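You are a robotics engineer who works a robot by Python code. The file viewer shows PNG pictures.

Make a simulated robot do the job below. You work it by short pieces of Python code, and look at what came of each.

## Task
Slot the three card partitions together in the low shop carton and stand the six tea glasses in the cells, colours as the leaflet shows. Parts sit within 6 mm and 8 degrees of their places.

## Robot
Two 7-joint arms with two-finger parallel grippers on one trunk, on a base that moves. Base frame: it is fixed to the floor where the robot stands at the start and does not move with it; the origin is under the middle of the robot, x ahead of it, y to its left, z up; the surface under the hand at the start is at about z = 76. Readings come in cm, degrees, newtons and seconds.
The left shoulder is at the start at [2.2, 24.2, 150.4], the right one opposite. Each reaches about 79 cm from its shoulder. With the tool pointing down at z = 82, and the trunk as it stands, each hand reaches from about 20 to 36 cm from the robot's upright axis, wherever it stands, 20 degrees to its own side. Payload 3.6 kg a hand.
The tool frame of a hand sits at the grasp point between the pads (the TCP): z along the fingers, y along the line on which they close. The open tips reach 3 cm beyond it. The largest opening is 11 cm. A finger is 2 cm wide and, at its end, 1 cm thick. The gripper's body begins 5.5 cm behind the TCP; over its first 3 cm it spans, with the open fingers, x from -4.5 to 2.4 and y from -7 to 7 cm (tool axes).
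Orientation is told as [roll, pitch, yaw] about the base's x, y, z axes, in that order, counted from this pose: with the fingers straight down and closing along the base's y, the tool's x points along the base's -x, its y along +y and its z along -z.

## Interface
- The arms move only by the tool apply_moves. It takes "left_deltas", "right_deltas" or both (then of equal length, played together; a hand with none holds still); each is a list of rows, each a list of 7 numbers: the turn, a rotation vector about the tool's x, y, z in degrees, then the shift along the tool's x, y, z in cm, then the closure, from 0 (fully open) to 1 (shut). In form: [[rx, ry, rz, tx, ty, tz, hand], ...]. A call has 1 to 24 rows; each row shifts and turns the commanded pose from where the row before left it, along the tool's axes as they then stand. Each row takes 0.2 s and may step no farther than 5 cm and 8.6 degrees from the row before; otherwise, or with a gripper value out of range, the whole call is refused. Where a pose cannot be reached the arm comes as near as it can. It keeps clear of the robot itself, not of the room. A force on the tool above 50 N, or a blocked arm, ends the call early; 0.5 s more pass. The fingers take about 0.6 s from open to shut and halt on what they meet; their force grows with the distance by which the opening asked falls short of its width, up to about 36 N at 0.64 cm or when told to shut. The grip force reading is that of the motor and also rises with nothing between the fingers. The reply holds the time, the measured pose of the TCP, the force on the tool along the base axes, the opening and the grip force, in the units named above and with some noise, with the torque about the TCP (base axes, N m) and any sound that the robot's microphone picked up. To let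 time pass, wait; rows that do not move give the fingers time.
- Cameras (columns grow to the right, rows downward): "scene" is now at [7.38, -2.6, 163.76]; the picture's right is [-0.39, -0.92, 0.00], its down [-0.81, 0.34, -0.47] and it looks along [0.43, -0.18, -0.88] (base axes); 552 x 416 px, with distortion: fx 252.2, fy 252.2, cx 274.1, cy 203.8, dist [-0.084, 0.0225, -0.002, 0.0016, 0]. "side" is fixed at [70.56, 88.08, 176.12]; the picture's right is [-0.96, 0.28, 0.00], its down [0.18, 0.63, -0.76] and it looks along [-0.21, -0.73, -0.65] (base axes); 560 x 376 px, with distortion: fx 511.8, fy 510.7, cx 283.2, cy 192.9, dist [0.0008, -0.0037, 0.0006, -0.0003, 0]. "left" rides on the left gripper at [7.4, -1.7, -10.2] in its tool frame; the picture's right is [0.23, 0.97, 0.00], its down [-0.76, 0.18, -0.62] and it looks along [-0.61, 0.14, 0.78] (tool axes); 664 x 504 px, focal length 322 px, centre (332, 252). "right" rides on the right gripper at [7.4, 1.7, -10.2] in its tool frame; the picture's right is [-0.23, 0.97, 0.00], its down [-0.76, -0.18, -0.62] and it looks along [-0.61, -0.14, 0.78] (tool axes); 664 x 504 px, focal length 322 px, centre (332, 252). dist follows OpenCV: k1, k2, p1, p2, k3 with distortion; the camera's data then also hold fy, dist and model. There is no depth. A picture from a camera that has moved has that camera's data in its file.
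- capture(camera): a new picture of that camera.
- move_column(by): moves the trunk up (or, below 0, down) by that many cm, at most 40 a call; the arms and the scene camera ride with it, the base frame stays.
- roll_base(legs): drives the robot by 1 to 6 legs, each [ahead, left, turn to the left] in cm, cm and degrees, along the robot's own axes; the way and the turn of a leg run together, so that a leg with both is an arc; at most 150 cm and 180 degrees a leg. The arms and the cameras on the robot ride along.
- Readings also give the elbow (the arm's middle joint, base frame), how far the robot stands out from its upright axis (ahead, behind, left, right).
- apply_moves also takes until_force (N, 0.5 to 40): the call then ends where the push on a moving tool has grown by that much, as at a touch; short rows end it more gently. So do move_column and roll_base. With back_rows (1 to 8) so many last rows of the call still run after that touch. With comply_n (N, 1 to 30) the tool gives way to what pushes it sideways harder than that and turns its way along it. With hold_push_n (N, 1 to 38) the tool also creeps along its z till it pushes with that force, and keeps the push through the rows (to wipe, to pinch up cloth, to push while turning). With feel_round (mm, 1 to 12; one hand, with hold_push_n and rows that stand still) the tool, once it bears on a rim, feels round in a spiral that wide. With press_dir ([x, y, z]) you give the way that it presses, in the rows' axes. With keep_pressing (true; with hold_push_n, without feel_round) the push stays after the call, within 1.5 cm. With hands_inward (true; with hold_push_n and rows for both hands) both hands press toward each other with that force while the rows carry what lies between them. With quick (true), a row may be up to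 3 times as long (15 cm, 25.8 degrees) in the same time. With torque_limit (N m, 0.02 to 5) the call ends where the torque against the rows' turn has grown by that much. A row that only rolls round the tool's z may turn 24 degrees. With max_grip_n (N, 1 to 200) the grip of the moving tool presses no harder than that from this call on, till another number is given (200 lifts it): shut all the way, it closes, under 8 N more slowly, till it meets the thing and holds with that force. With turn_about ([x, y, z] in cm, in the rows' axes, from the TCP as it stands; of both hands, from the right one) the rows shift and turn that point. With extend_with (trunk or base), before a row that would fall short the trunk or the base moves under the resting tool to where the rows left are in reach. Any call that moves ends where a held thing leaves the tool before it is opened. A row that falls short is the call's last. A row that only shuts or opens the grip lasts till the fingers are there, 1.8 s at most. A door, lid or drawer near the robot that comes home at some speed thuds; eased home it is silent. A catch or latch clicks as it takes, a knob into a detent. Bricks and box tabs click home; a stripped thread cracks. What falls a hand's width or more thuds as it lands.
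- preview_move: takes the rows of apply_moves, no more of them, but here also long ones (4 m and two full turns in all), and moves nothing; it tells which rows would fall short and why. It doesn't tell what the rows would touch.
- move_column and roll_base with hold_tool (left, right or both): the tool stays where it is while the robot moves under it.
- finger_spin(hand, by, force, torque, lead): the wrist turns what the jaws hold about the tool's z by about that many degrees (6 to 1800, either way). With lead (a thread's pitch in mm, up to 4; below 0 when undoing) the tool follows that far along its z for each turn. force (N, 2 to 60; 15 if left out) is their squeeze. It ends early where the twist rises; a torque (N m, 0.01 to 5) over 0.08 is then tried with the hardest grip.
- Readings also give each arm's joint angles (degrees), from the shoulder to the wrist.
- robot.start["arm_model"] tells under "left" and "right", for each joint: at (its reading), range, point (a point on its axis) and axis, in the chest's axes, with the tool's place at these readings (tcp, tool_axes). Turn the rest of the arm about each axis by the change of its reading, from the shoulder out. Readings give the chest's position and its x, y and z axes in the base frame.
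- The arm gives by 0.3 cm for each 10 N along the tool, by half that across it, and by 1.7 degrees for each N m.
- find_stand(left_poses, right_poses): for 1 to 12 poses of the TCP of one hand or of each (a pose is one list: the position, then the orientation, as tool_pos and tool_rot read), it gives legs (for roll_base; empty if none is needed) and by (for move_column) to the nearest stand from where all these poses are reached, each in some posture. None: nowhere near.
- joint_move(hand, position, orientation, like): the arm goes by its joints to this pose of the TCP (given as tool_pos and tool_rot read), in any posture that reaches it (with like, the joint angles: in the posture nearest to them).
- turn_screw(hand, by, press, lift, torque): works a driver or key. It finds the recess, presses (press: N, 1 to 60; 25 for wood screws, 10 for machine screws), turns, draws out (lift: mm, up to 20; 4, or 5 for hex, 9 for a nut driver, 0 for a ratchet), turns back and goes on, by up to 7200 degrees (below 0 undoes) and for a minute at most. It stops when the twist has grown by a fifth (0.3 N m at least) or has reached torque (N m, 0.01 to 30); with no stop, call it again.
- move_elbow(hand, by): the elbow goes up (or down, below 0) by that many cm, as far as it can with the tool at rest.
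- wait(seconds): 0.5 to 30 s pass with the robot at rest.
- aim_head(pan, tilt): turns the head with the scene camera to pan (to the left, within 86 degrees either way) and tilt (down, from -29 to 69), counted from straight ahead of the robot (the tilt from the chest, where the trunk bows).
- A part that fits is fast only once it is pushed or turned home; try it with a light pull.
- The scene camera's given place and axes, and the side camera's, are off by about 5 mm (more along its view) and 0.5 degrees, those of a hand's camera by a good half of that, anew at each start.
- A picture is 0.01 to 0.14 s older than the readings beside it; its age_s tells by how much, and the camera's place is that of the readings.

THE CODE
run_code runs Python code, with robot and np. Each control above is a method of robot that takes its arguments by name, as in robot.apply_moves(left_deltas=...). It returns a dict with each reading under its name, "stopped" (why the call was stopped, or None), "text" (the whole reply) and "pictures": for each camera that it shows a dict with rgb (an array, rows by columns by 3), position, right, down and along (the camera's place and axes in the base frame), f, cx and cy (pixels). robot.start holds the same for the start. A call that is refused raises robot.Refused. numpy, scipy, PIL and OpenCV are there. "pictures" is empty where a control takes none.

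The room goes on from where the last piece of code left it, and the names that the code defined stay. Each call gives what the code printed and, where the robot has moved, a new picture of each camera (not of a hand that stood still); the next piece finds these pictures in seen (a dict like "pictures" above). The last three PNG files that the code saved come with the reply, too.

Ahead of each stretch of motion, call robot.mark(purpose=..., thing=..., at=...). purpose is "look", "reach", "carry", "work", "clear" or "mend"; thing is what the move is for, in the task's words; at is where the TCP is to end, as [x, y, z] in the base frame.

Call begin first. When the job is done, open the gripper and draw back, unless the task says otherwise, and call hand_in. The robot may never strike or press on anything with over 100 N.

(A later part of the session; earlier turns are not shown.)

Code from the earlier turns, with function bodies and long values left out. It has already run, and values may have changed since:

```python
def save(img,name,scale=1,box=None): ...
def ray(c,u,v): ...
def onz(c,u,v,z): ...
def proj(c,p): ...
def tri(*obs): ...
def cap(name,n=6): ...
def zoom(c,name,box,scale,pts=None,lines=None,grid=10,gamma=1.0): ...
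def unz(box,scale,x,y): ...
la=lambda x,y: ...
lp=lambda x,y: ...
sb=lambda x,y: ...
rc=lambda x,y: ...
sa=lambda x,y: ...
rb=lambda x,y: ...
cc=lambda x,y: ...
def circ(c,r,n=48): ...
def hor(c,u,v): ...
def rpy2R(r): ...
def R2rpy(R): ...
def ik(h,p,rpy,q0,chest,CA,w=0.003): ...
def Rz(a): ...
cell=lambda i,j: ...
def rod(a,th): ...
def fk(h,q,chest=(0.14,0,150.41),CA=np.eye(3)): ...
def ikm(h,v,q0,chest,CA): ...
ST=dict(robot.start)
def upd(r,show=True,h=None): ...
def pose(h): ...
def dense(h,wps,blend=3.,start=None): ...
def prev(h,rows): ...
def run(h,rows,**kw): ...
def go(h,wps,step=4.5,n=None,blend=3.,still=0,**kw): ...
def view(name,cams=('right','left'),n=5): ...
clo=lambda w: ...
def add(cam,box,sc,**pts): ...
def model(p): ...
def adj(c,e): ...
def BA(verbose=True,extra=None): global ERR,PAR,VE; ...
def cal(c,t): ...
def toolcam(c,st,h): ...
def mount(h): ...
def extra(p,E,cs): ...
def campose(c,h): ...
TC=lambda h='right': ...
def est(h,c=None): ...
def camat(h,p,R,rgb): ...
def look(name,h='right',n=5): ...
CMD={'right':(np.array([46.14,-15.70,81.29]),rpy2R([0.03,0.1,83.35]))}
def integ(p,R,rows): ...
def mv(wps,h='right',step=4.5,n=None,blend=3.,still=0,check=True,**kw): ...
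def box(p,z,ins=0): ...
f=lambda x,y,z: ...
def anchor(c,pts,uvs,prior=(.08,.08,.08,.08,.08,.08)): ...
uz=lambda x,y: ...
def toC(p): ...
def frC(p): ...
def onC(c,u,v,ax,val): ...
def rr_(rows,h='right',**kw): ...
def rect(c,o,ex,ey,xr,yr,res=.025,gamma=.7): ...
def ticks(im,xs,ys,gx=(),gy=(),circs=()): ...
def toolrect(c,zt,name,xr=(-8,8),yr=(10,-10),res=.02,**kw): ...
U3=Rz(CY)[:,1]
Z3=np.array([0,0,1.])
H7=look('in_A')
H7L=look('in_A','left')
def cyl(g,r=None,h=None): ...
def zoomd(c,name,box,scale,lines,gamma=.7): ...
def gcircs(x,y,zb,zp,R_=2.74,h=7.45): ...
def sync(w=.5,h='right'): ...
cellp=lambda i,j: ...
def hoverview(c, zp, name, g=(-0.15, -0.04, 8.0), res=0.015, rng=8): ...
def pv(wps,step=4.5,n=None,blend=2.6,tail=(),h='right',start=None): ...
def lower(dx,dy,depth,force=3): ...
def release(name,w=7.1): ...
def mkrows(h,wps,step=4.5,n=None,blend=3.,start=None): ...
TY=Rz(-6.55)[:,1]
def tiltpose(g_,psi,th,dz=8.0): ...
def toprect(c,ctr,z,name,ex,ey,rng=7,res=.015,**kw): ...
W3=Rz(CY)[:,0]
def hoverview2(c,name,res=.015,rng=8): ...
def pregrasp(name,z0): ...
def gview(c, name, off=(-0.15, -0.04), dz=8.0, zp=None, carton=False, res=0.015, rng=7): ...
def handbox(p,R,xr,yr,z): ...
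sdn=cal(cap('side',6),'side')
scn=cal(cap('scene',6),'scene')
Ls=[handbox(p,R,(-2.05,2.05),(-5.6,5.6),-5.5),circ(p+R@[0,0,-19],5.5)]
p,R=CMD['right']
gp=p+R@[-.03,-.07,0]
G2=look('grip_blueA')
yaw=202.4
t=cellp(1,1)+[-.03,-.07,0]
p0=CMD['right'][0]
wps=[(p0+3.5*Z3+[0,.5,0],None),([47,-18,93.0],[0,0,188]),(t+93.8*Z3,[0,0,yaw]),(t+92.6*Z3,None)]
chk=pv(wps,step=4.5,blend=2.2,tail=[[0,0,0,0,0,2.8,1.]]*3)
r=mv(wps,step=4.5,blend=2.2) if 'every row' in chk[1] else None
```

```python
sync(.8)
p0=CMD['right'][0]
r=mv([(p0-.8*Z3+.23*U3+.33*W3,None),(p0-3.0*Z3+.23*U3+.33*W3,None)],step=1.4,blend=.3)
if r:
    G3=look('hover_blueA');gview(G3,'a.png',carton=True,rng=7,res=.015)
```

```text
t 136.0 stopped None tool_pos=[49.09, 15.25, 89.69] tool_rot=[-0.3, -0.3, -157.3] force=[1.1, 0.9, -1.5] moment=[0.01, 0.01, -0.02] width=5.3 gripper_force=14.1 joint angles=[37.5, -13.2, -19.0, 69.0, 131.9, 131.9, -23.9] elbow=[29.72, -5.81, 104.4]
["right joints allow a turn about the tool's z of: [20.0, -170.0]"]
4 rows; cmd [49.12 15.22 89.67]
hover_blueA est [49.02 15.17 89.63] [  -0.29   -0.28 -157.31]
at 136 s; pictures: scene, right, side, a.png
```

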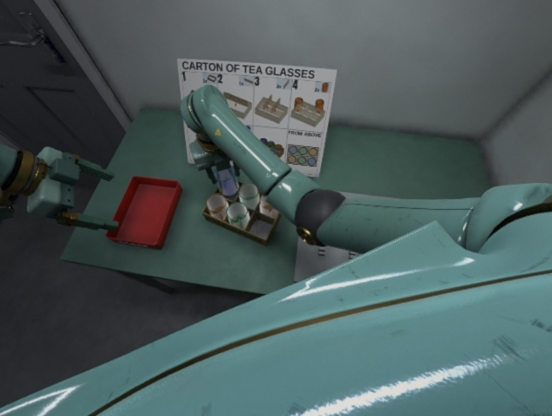

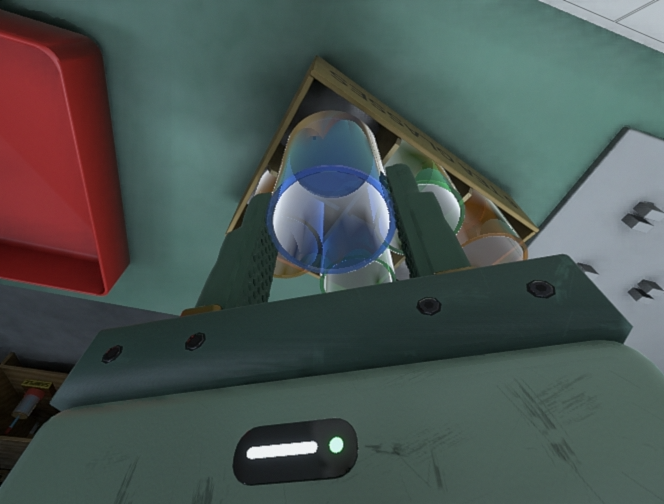

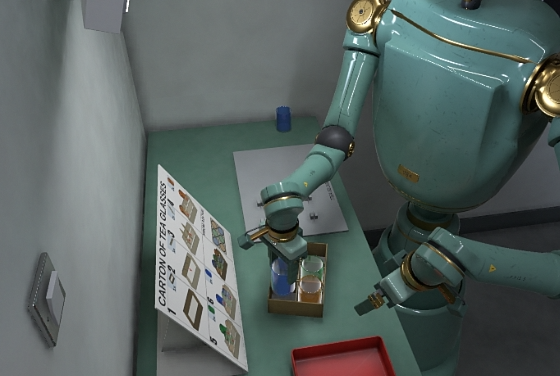

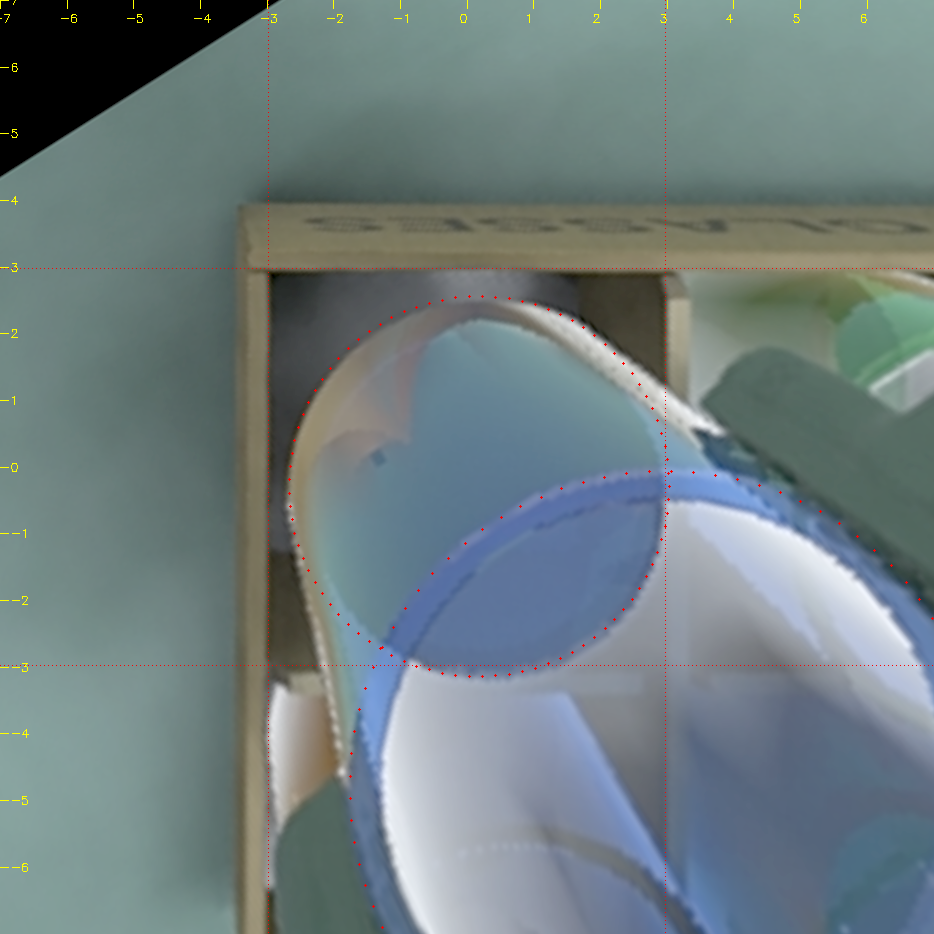

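```python
r=lower(.0,-.04,5.75)
if r:
    G4=look('in_blueA');G4L=look('in_blueA','left')
    gview(G4,'a.png',carton=True,zp=83.75,rng=9,res=.025)
    zoom(cal(G4L,'left'),'b.png',(200,90,400,280),4,gamma=.8)
```

```text
t 139.9 stopped stopped in row 17 (right hand): the force on the tool changed by as much as was asked; the commanded pose now lies on the row's line, as far along as the tool got tool_pos=[49.21, 15.32, 84.33] tool_rot=[-0.3, -0.2, -157.3] force=[0.0, 0.0, -0.4] moment=[-0.01, 0.04, 0.04] width=5.3 gripper_force=14.2 joint angles=[36.4, -13.9, -17.4, 60.0, 139.5, 116.2, -15.4] elbow=[29.13, -5.65, 104.03]
["right joints allow a turn about the tool's z of: [10.0, -170.0]", "stopped in row 17 (right hand): the force on the tool changed by as much as was asked; the commanded pose now lies on the row's line, as far along as the tool got"]
cmd [49.14 15.26 84.34]
in_blueA est [49.14 15.26 84.34] [  -0.33   -0.18 -157.32]
in_blueA est [ 34.98  36.05 100.93] [ -0.   -28.07 -68.02]
at 140 s; pictures: scene, right, side, a.png, b.png
```

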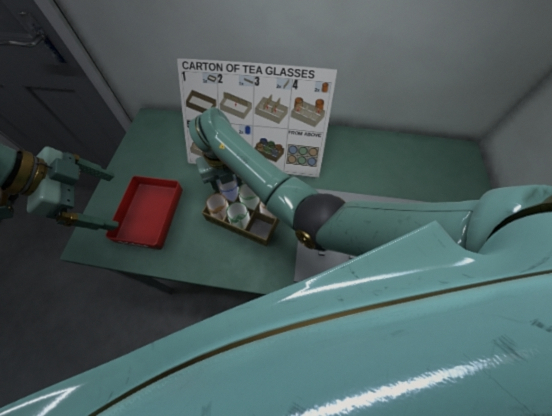

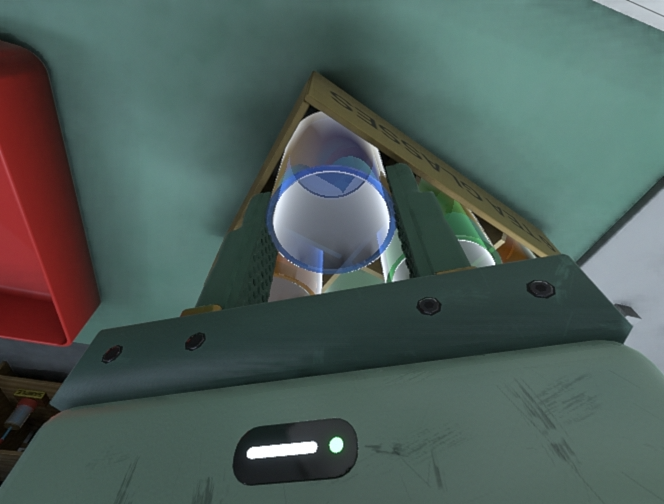

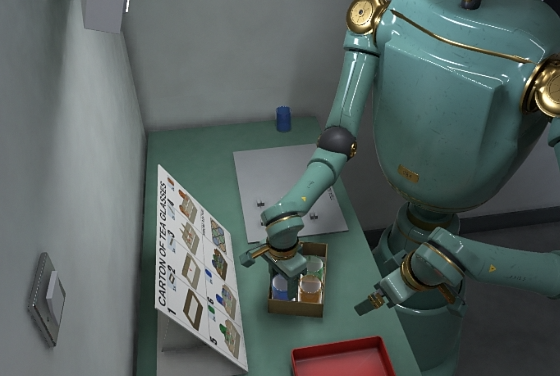

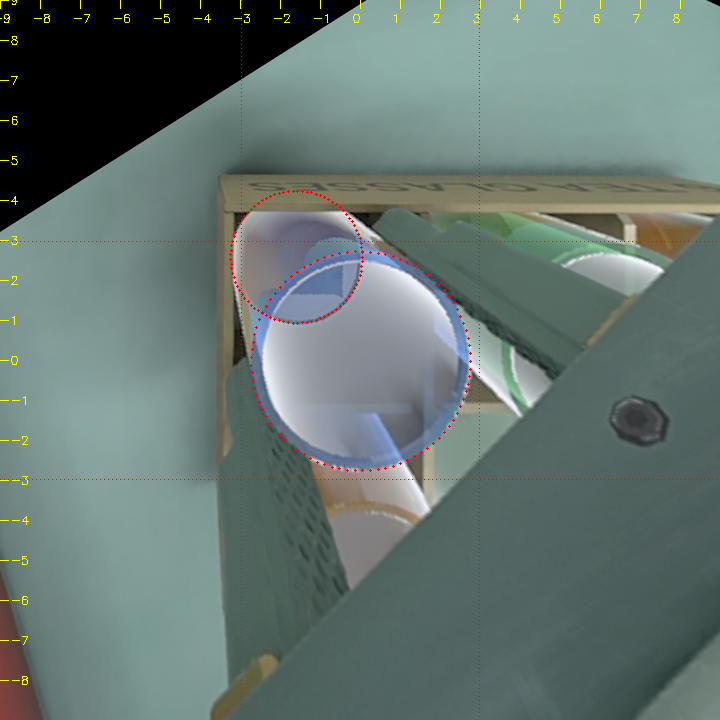

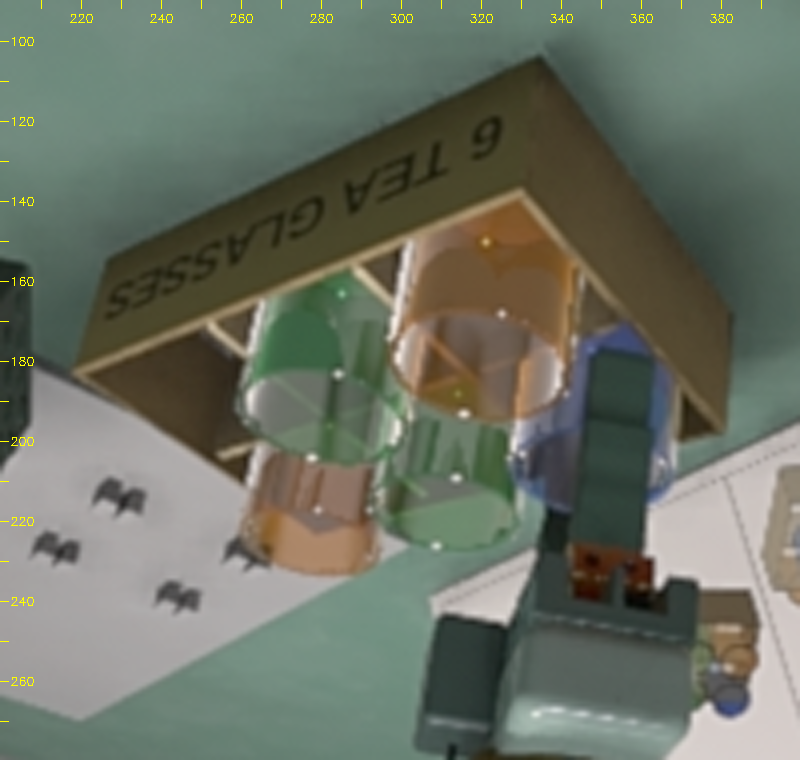

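```python
release('first blue tea glass',6.7)
gp=np.array([27.65,-57.3,84.0])
robot.mark(purpose='reach',thing='second blue tea glass',at=gp.round(2).tolist())
p0=CMD['right'][0]
e=gp+1.8*TY+5*Z3
wps=[([p0[0],p0[1],90.2],None),([33,-42,90.0],[0,0,176],clo(7.4)),(e,[0,0,173.45],clo(7.5))]
chk=pv(wps,step=4.5,blend=2.0,tail=[[0,0,0,0,1.8,1.5,clo(7.5)],[0,0,0,0,0,1.8,clo(7.5)],[0,0,0,0,0,1.7,clo(7.5)]]);print(chk)
r=mv(wps,step=4.5,blend=2.0) if 'every row' in chk[1] else None
if r:
    G1=pregrasp('over_blueB',76.0);G1L=look('over_blueB','left')
    zoom(cal(G1L,'left'),'b.png',(200,90,400,280),4,gamma=.8)
```

```text
t 140.4 stopped None tool_pos=[49.24, 15.35, 84.28] tool_rot=[-0.2, -0.2, -157.3] force=[-0.2, 0.8, 0.3] moment=[-0.01, 0.0, 0.0] width=6.72 gripper_force=0.1 joint angles=[36.5, -14.0, -17.3, 59.7, 139.5, 116.0, -15.4] elbow=[29.27, -5.82, 103.91]
["right joints allow a turn about the tool's z of: [10.0, -170.0]"]
cmd [49.14 15.26 84.34]
(24, 'every row is in reach')
t 145.1 stopped None tool_pos=[27.82, -55.58, 89.2] tool_rot=[0.0, 0.0, 173.5] force=[0.7, -0.3, 0.0] moment=[0.01, -0.04, -0.01] width=7.29 gripper_force=0.1 joint angles=[-18.9, 12.9, 81.2, 103.5, 150.6, 142.7, -96.1] elbow=[9.61, -34.27, 100.53]
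["right joints allow a turn about the tool's z of: [320.0, -80.0]"]
21 rows; cmd [ 27.86 -55.51  89.  ]
over_blueB est [ 27.77 -55.54  89.06] [7.0000e-02 4.0000e-02 1.7346e+02]
over_blueB est [ 34.96  36.02 100.93] [  0.   -28.07 -68.02]
at 145 s; pictures: scene, right, side, a.png, b.png
```

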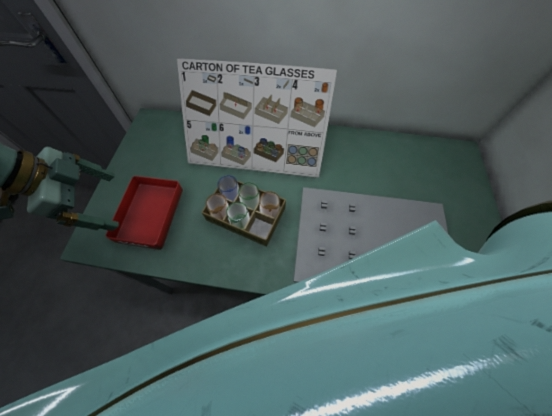

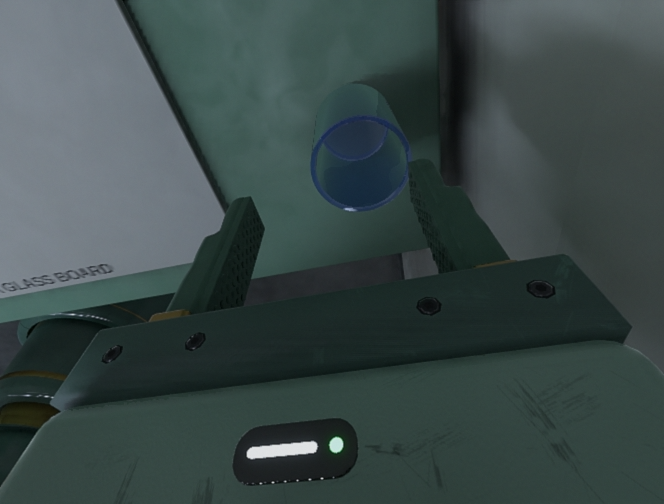

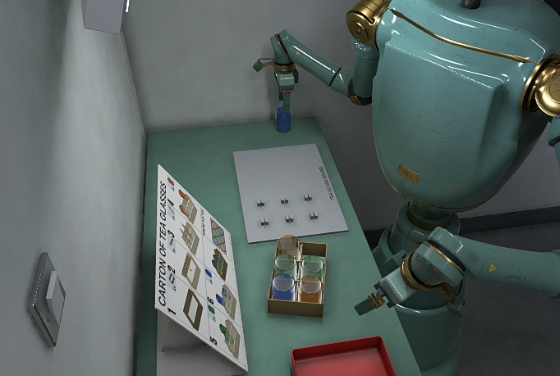

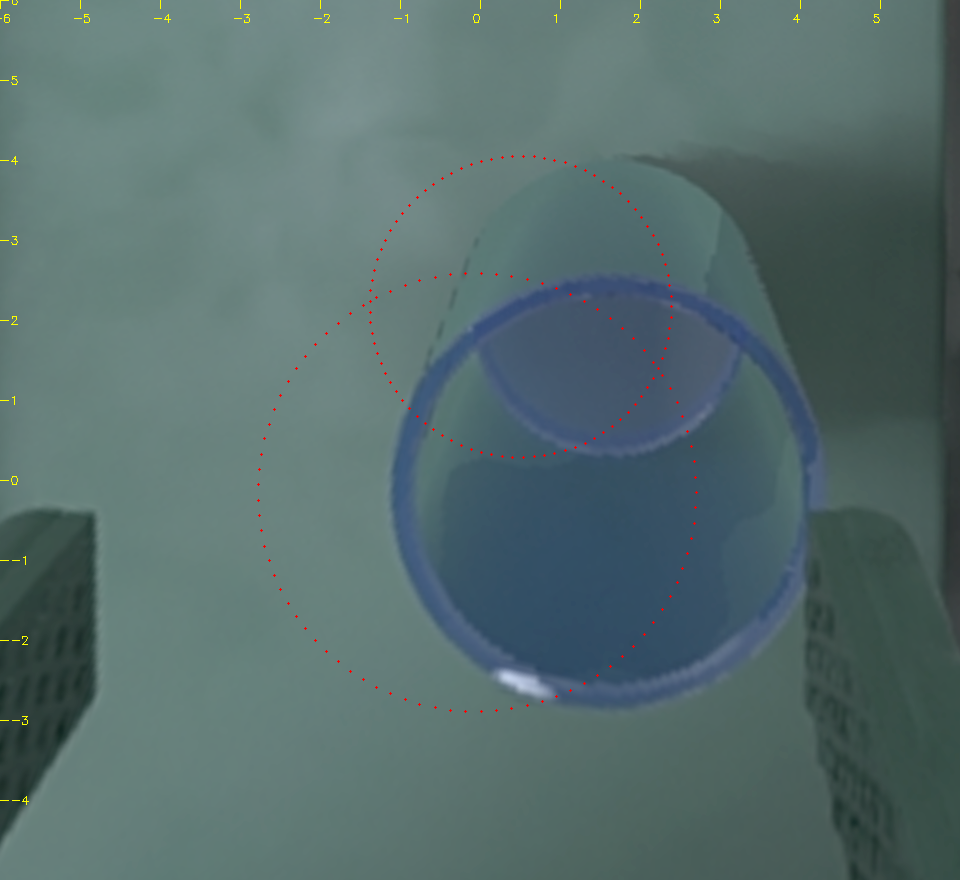

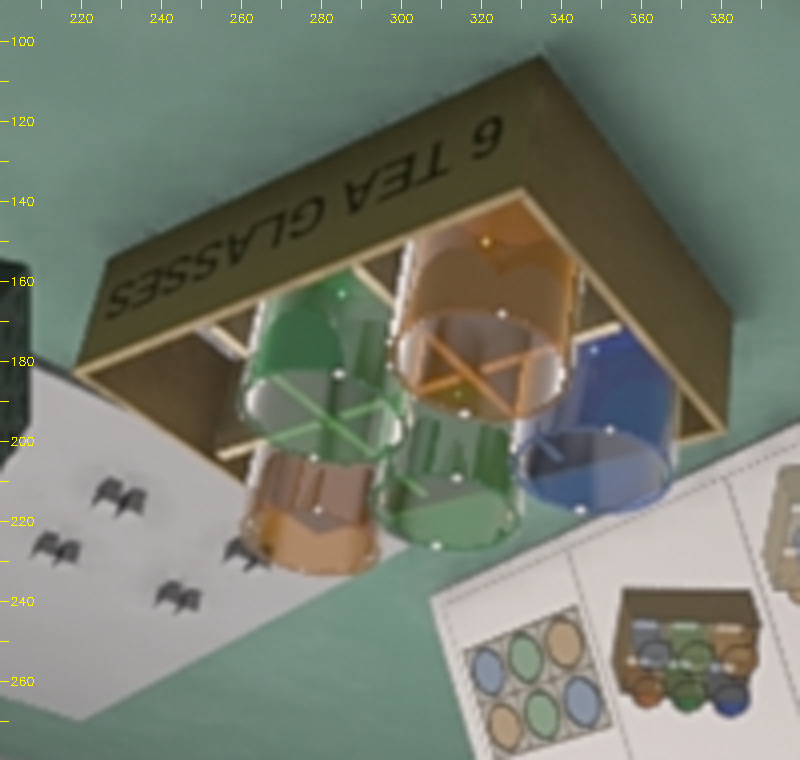

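```python
sync(.6)
p,R=CMD['right'];gp=p+R@[0,1.64,0];gp[2]=83.97
r=mv([(gp+3.7*Z3,[0,0,173.45]),(gp,None,clo(6.8))],n=7,blend=.8)
G2=look('at_blueB');gview(G2,'b.png',res=.018)
t=cellp(-1,-1)+[-.03,-.05,0]
p0=CMD['right'][0]
for yaw in [202.4,112.4]:
    for hz in [93.0,90.8]:
        wps=[(p0+3.2*Z3+1.2*TY,None),([40,-25,min(hz,91.5)],[0,0,(173+yaw)/2]),(t+hz*Z3,[0,0,yaw])]
        print(yaw,hz,pv(wps,step=4.4,blend=2.2,tail=[[0,0,0,0,0,(hz-84.2)/3,1.]]*3))
```

```text
t 147.0 stopped None tool_pos=[27.64, -57.03, 84.11] tool_rot=[-0.1, 0.0, 173.5] force=[1.5, 0.1, -0.4] moment=[0.03, 0.0, -0.01] width=6.68 gripper_force=0.0 joint angles=[-8.2, 12.3, 87.5, 92.7, 145.9, 131.0, -101.2] elbow=[13.92, -32.08, 98.91]
["right joints allow a turn about the tool's z of: [310.0, -80.0]"]
7 rows; cmd [ 27.62 -57.16  83.97]
at_blueB est [ 27.65 -57.17  84.1 ] [-6.0000e-02  5.0000e-02  1.7345e+02]
202.4 93.0 (22, 'every row is in reach')
202.4 90.8 (22, 'every row is in reach')
112.4 93.0 (22, 'every row is in reach')
112.4 90.8 (22, 'every row is in reach')
at 147 s; pictures: scene, right, side, b.png
```

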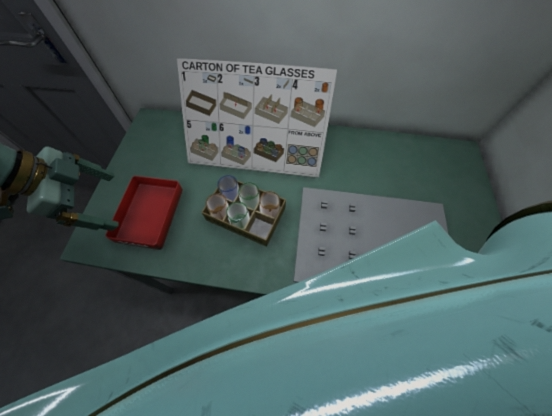

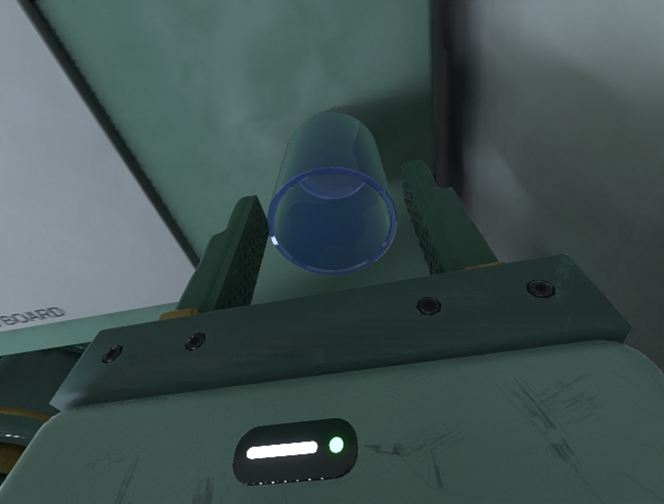

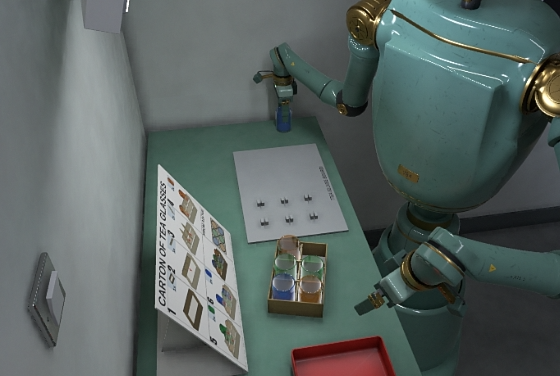

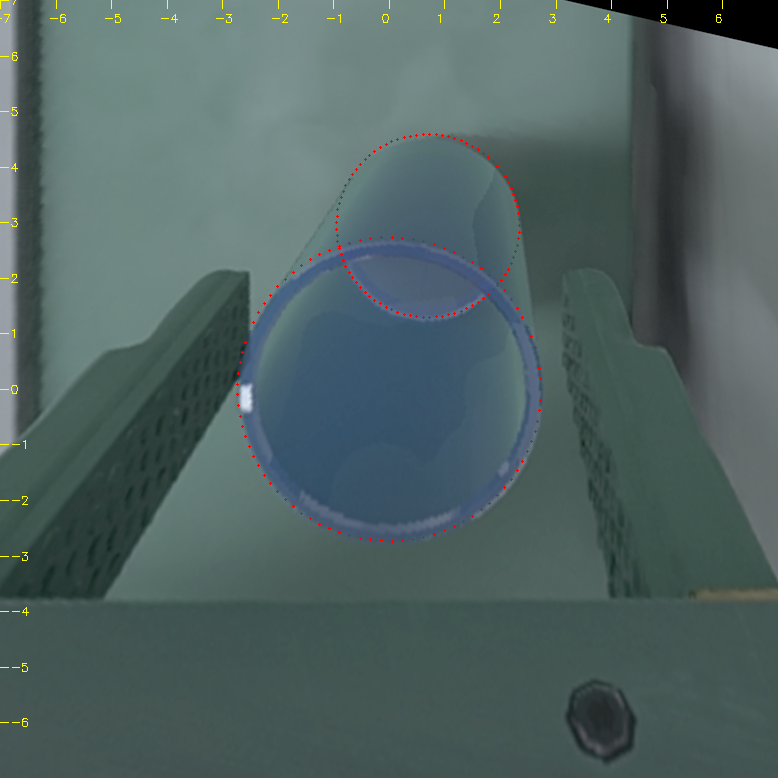

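```python
r=rr_([[0,0,0,0,0,0,1.]]);sync(.3)
assert 5.1<ST['right_width']<5.6
yaw=202.4
robot.mark(purpose='carry',thing='second blue tea glass',at=(t+84.3*Z3).round(2).tolist())
p0=CMD['right'][0]
wps=[(p0+3.2*Z3+1.2*TY,None),([40,-25,92.0],[0,0,188]),([39,-3,93.2],[0,0,199]),(t+92.7*Z3,[0,0,yaw])]
chk=pv(wps,step=4.4,blend=2.2,tail=[[0,0,0,0,0,2.8,1.]]*3);print(chk)
r=mv(wps,step=4.4,blend=2.2) if 'every row' in chk[1] else None
if r:
    G3=look('over_blueB_cell');gview(G3,'a.png',carton=True,rng=10,res=.018)
```

```text
t 148.2 stopped None tool_pos=[27.62, -57.02, 84.15] tool_rot=[-0.1, 0.0, 173.5] force=[-0.7, 0.1, 0.9] moment=[-0.01, -0.02, -0.01] width=5.33 gripper_force=14.3 joint angles=[-8.3, 12.2, 87.4, 92.8, 145.8, 131.1, -101.2] elbow=[13.92, -32.08, 98.91]
["right joints allow a turn about the tool's z of: [310.0, -80.0]"]
cmd [ 27.62 -57.16  83.97]
(22, 'every row is in reach')
t 152.5 stopped None tool_pos=[38.37, 5.98, 92.75] tool_rot=[0.0, 0.3, -157.8] force=[0.3, 0.0, -1.3] moment=[0.01, 0.0, 0.01] width=5.33 gripper_force=14.2 joint angles=[27.1, 12.5, -42.7, 111.7, 133.4, 163.7, -20.3] elbow=[30.73, -19.58, 100.59]
["right joints allow a turn about the tool's z of: [190.0, -180.0]"]
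19 rows; cmd [38.47  6.06 92.7 ]
over_blueB_cell est [38.34  5.99 92.7 ] [-7.0000e-02  2.0000e-01 -1.5777e+02]
at 152 s; pictures: scene, right, side, a.png
```

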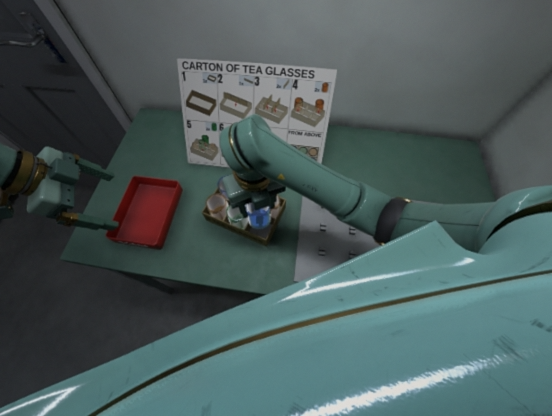

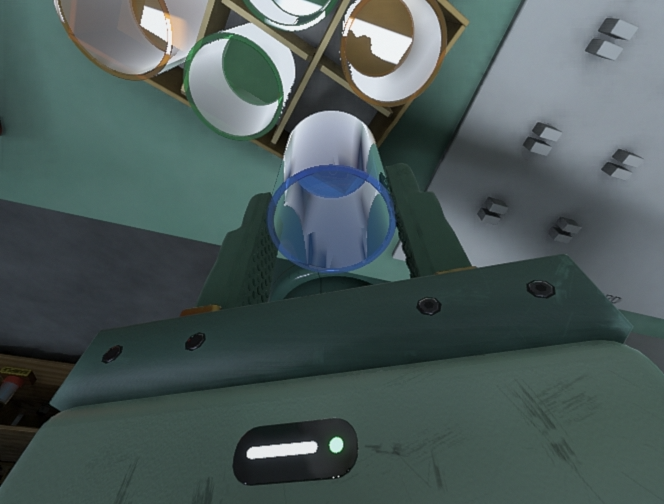

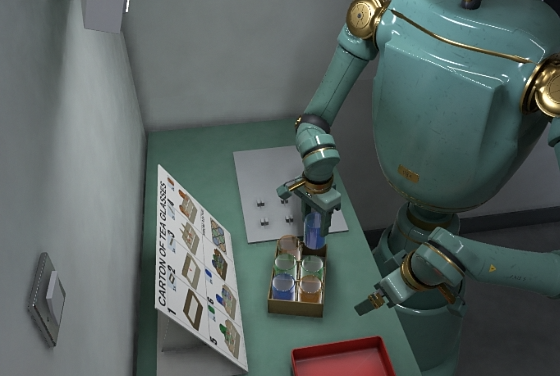

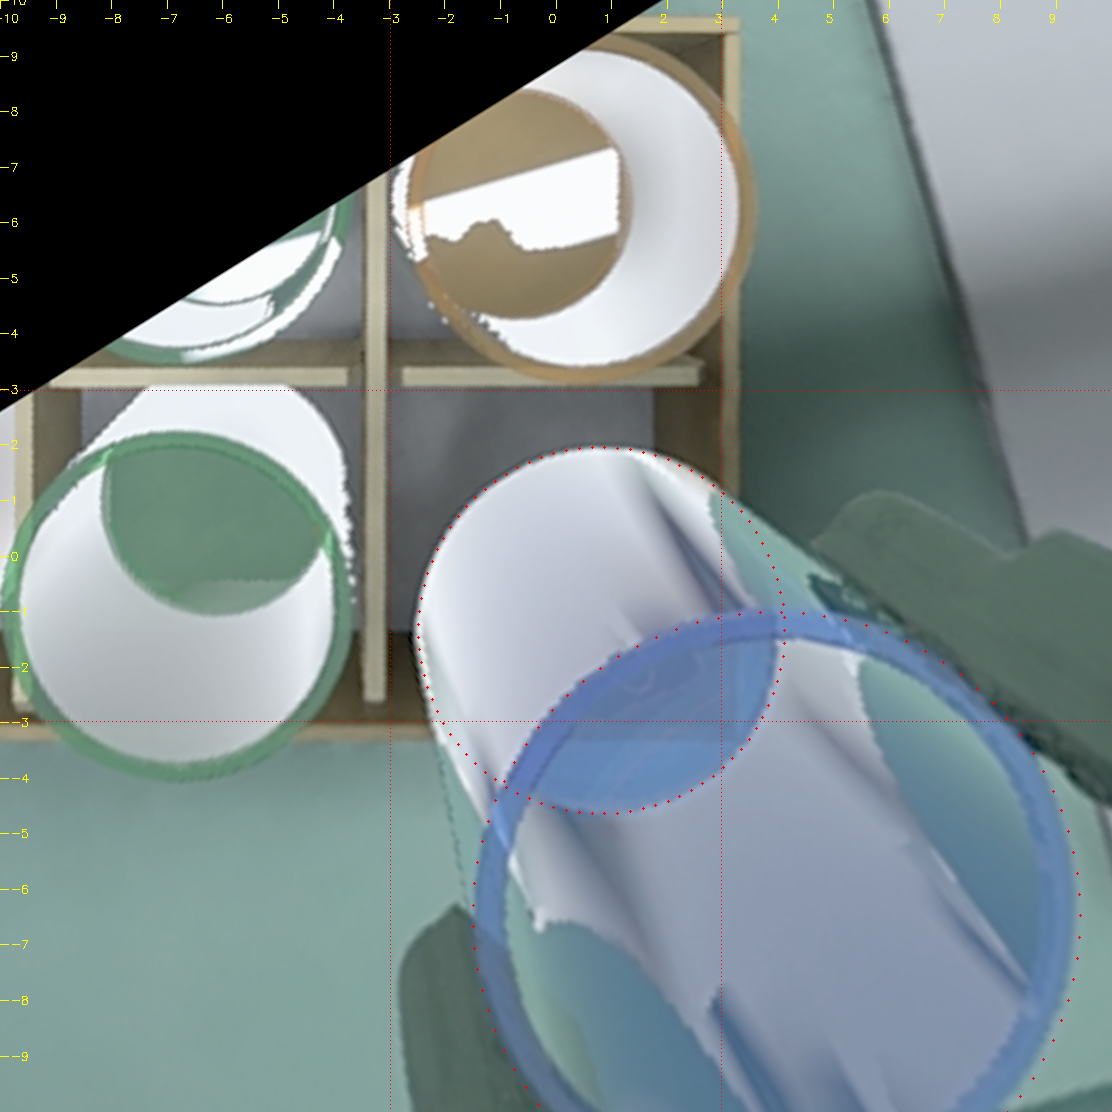

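```python
sync(.6)
p0=CMD['right'][0]
r=mv([(p0-3.0*Z3+.03*U3+.05*W3,None)],step=1.4)
if r:
    G3=look('hover_blueB');gview(G3,'a.png',carton=True,rng=7,res=.015)
```

```text
t 153.7 stopped None tool_pos=[38.38, 6.08, 89.52] tool_rot=[0.0, 0.2, -157.8] force=[-0.2, 0.3, -1.5] moment=[-0.01, 0.02, -0.01] width=5.33 gripper_force=14.1 joint angles=[21.4, 8.9, -38.4, 108.0, 134.4, 153.4, -18.6] elbow=[27.41, -18.7, 98.85]
["right joints allow a turn about the tool's z of: [80.0, -180.0]"]
3 rows; cmd [38.45  6.03 89.7 ]
hover_blueB est [38.34  6.   89.59] [-7.0000e-02  1.8000e-01 -1.5778e+02]
at 154 s; pictures: scene, right, side, a.png
```

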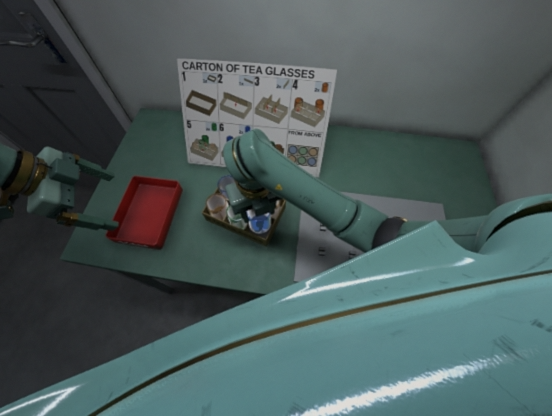

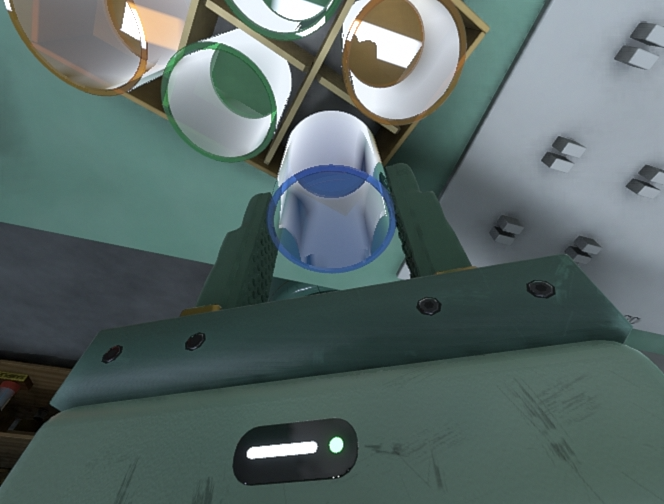

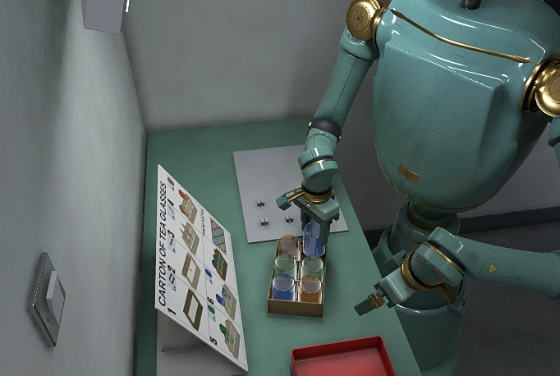

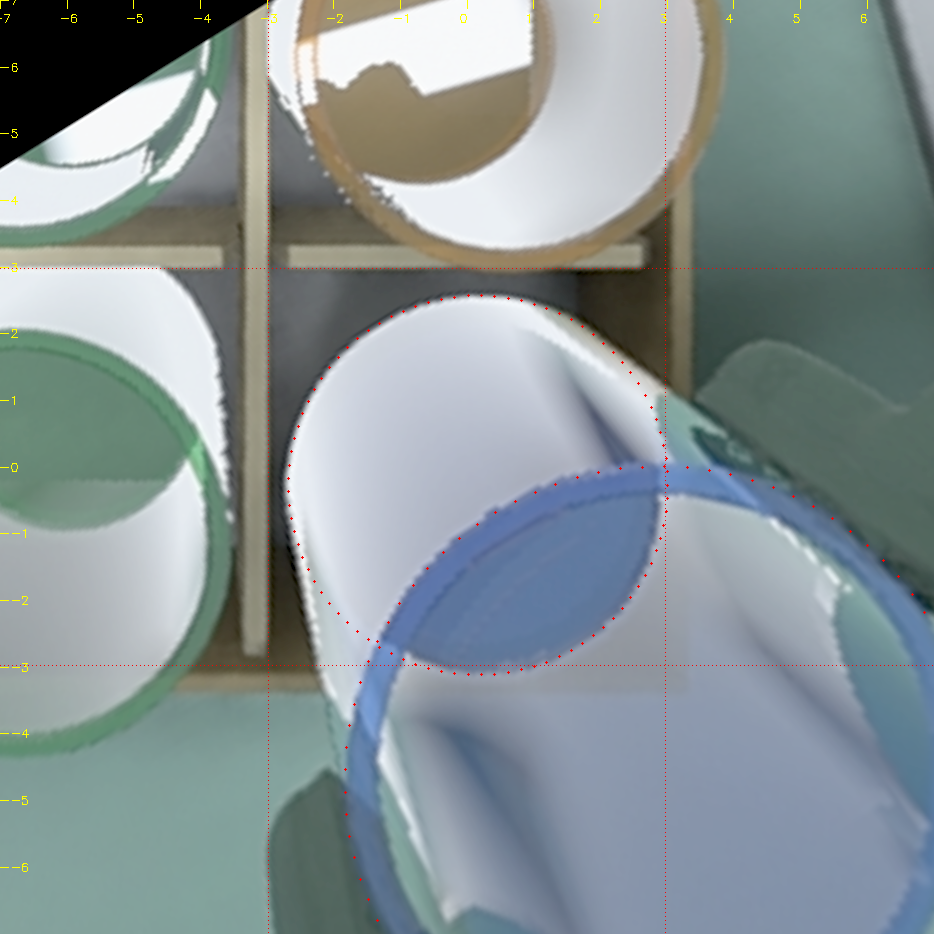

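```python
r=lower(.04,-.03,5.65)
if r:
    G4=look('in_blueB');G4L=look('in_blueB','left')
    gview(G4,'a.png',carton=True,zp=83.75,rng=10,res=.025)
    zoom(cal(G4L,'left'),'b.png',(200,90,400,280),4,gamma=.8)
```

```text
t 157.5 stopped stopped in row 17 (right hand): the force on the tool changed by as much as was asked; the commanded pose now lies on the row's line, as far along as the tool got tool_pos=[38.46, 6.05, 84.53] tool_rot=[0.0, 0.2, -157.8] force=[0.0, 0.4, -1.1] moment=[0.0, 0.01, 0.01] width=5.33 gripper_force=14.4 joint angles=[13.7, 2.5, -31.4, 100.8, 135.6, 136.8, -16.8] elbow=[22.59, -17.53, 97.75]
["right joints allow a turn about the tool's z of: [30.0, -180.0]", "stopped in row 17 (right hand): the force on the tool changed by as much as was asked; the commanded pose now lies on the row's line, as far along as the tool got"]
cmd [38.41  6.03 84.47]
in_blueB est [38.41  6.03 84.47] [-1.0000e-02  1.7000e-01 -1.5784e+02]
in_blueB est [ 34.97  36.04 100.93] [ -0.   -28.08 -68.02]
at 158 s; pictures: scene, right, side, a.png, b.png
```

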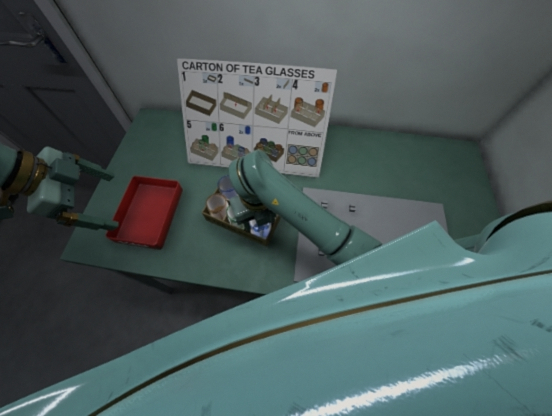

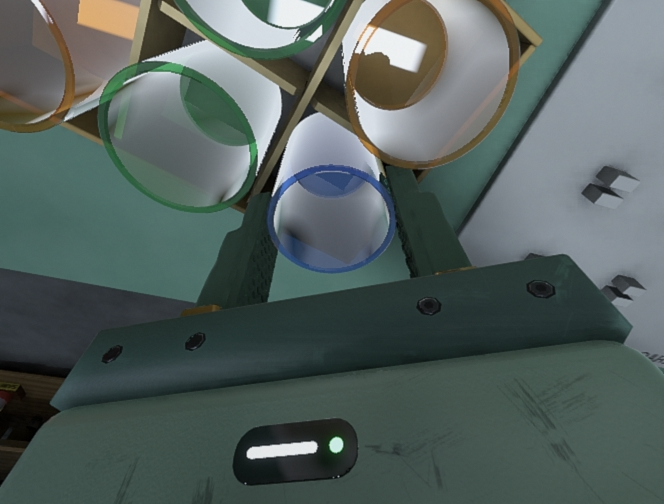

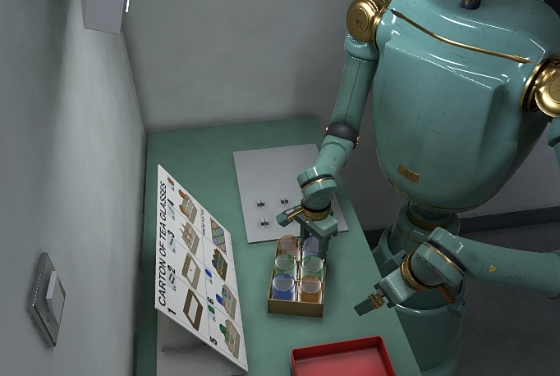

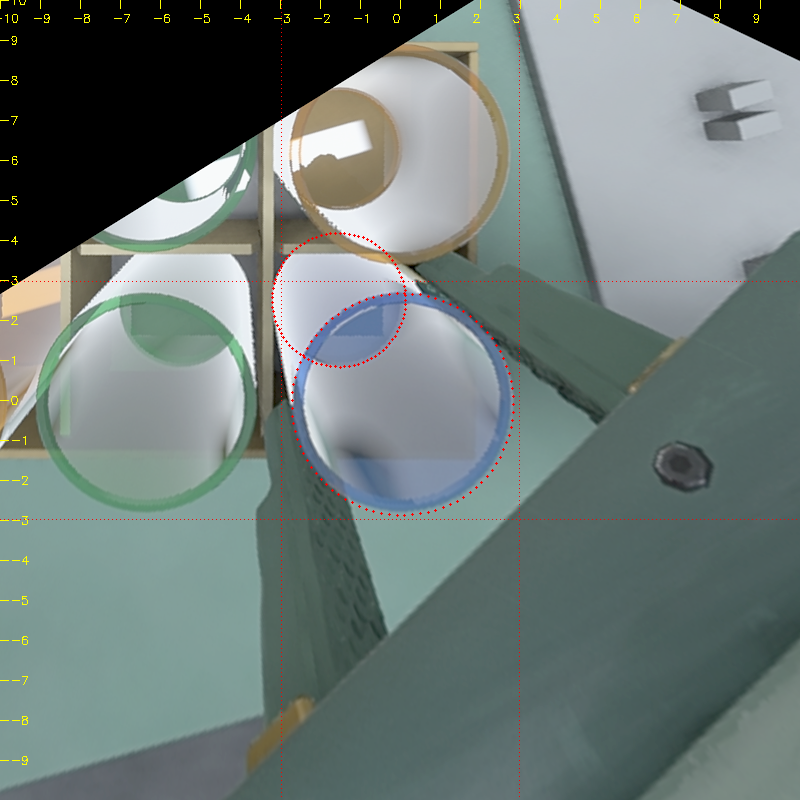

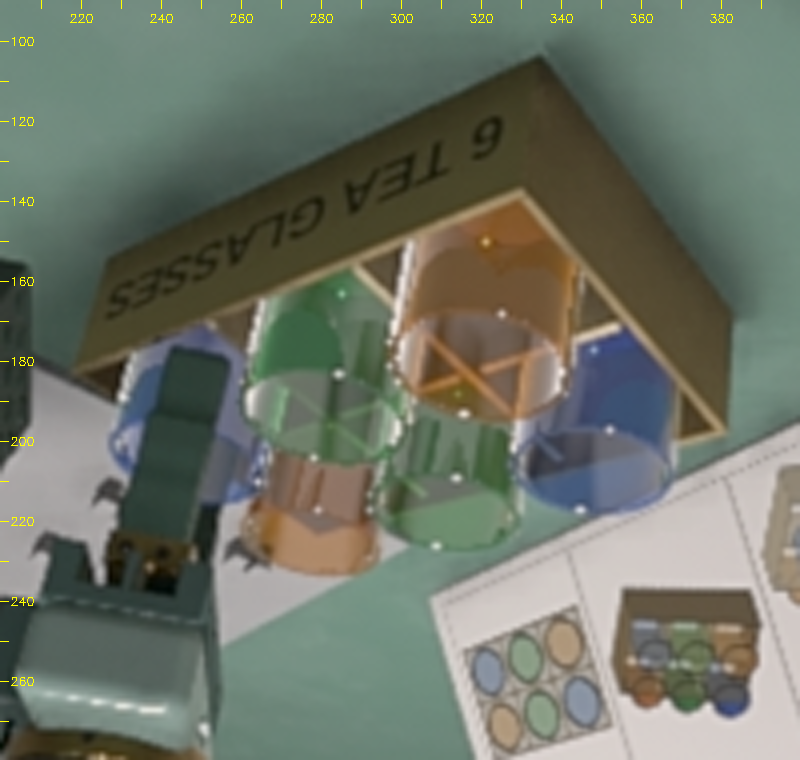

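```python
robot.mark(purpose='clear',thing='second blue tea glass',at=[44,-22,92])
rr_([[0,0,0,0,0,0,clo(6.7)]]);sync(.7)
p0=CMD['right'][0]
r=mv([([p0[0],p0[1],90.2],None),([44,-22,92],[0,8,185],0.0)],step=4.2,blend=2.0)
FL=look('final','left');FS={k:cap(k,8) for k in['scene','side']}
rims=[circ(cellp(i,j)+83.72*Z3,2.73,36) for i in(-1,0,1) for j in(-1,1)]
zoomd(cal(FL,'left'),'a.png',(200,90,400,260),6,rims,gamma=.8)
zoom(FS['scene'],'b.png',(170,55,345,255),6,gamma=.7)
zoomd(cal(FS['side'],'side'),'c.png',(250,220,345,325),8,[l[::2] for l in rims],gamma=.8)
```

```text
t 158.1 stopped None tool_pos=[38.5, 6.09, 84.49] tool_rot=[0.0, 0.2, -157.8] force=[-0.5, 0.3, 0.0] moment=[0.01, 0.03, 0.02] width=6.74 gripper_force=0.1 joint angles=[13.7, 2.4, -31.3, 100.6, 135.7, 136.7, -16.8] elbow=[22.55, -17.49, 97.73]
["right joints allow a turn about the tool's z of: [30.0, -180.0]"]
cmd [38.41  6.03 84.47]
t 161.0 stopped None tool_pos=[44.2, -21.99, 92.15] tool_rot=[0.0, 7.9, -174.8] force=[0.7, 0.5, 0.1] moment=[0.01, 0.01, 0.0] width=10.99 gripper_force=0.0 joint angles=[-9.5, 25.6, 12.5, 129.5, 152.6, 140.9, -29.4] elbow=[17.95, -35.41, 100.39]
["right joints allow a turn about the tool's z of: [130.0, -150.0]"]
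12 rows; cmd [ 44. -22.  92.]
final est [ 34.98  36.03 100.92] [ -0.   -28.07 -68.02]
at 161 s; pictures: scene, right, side, a.png, b.png, c.png
```

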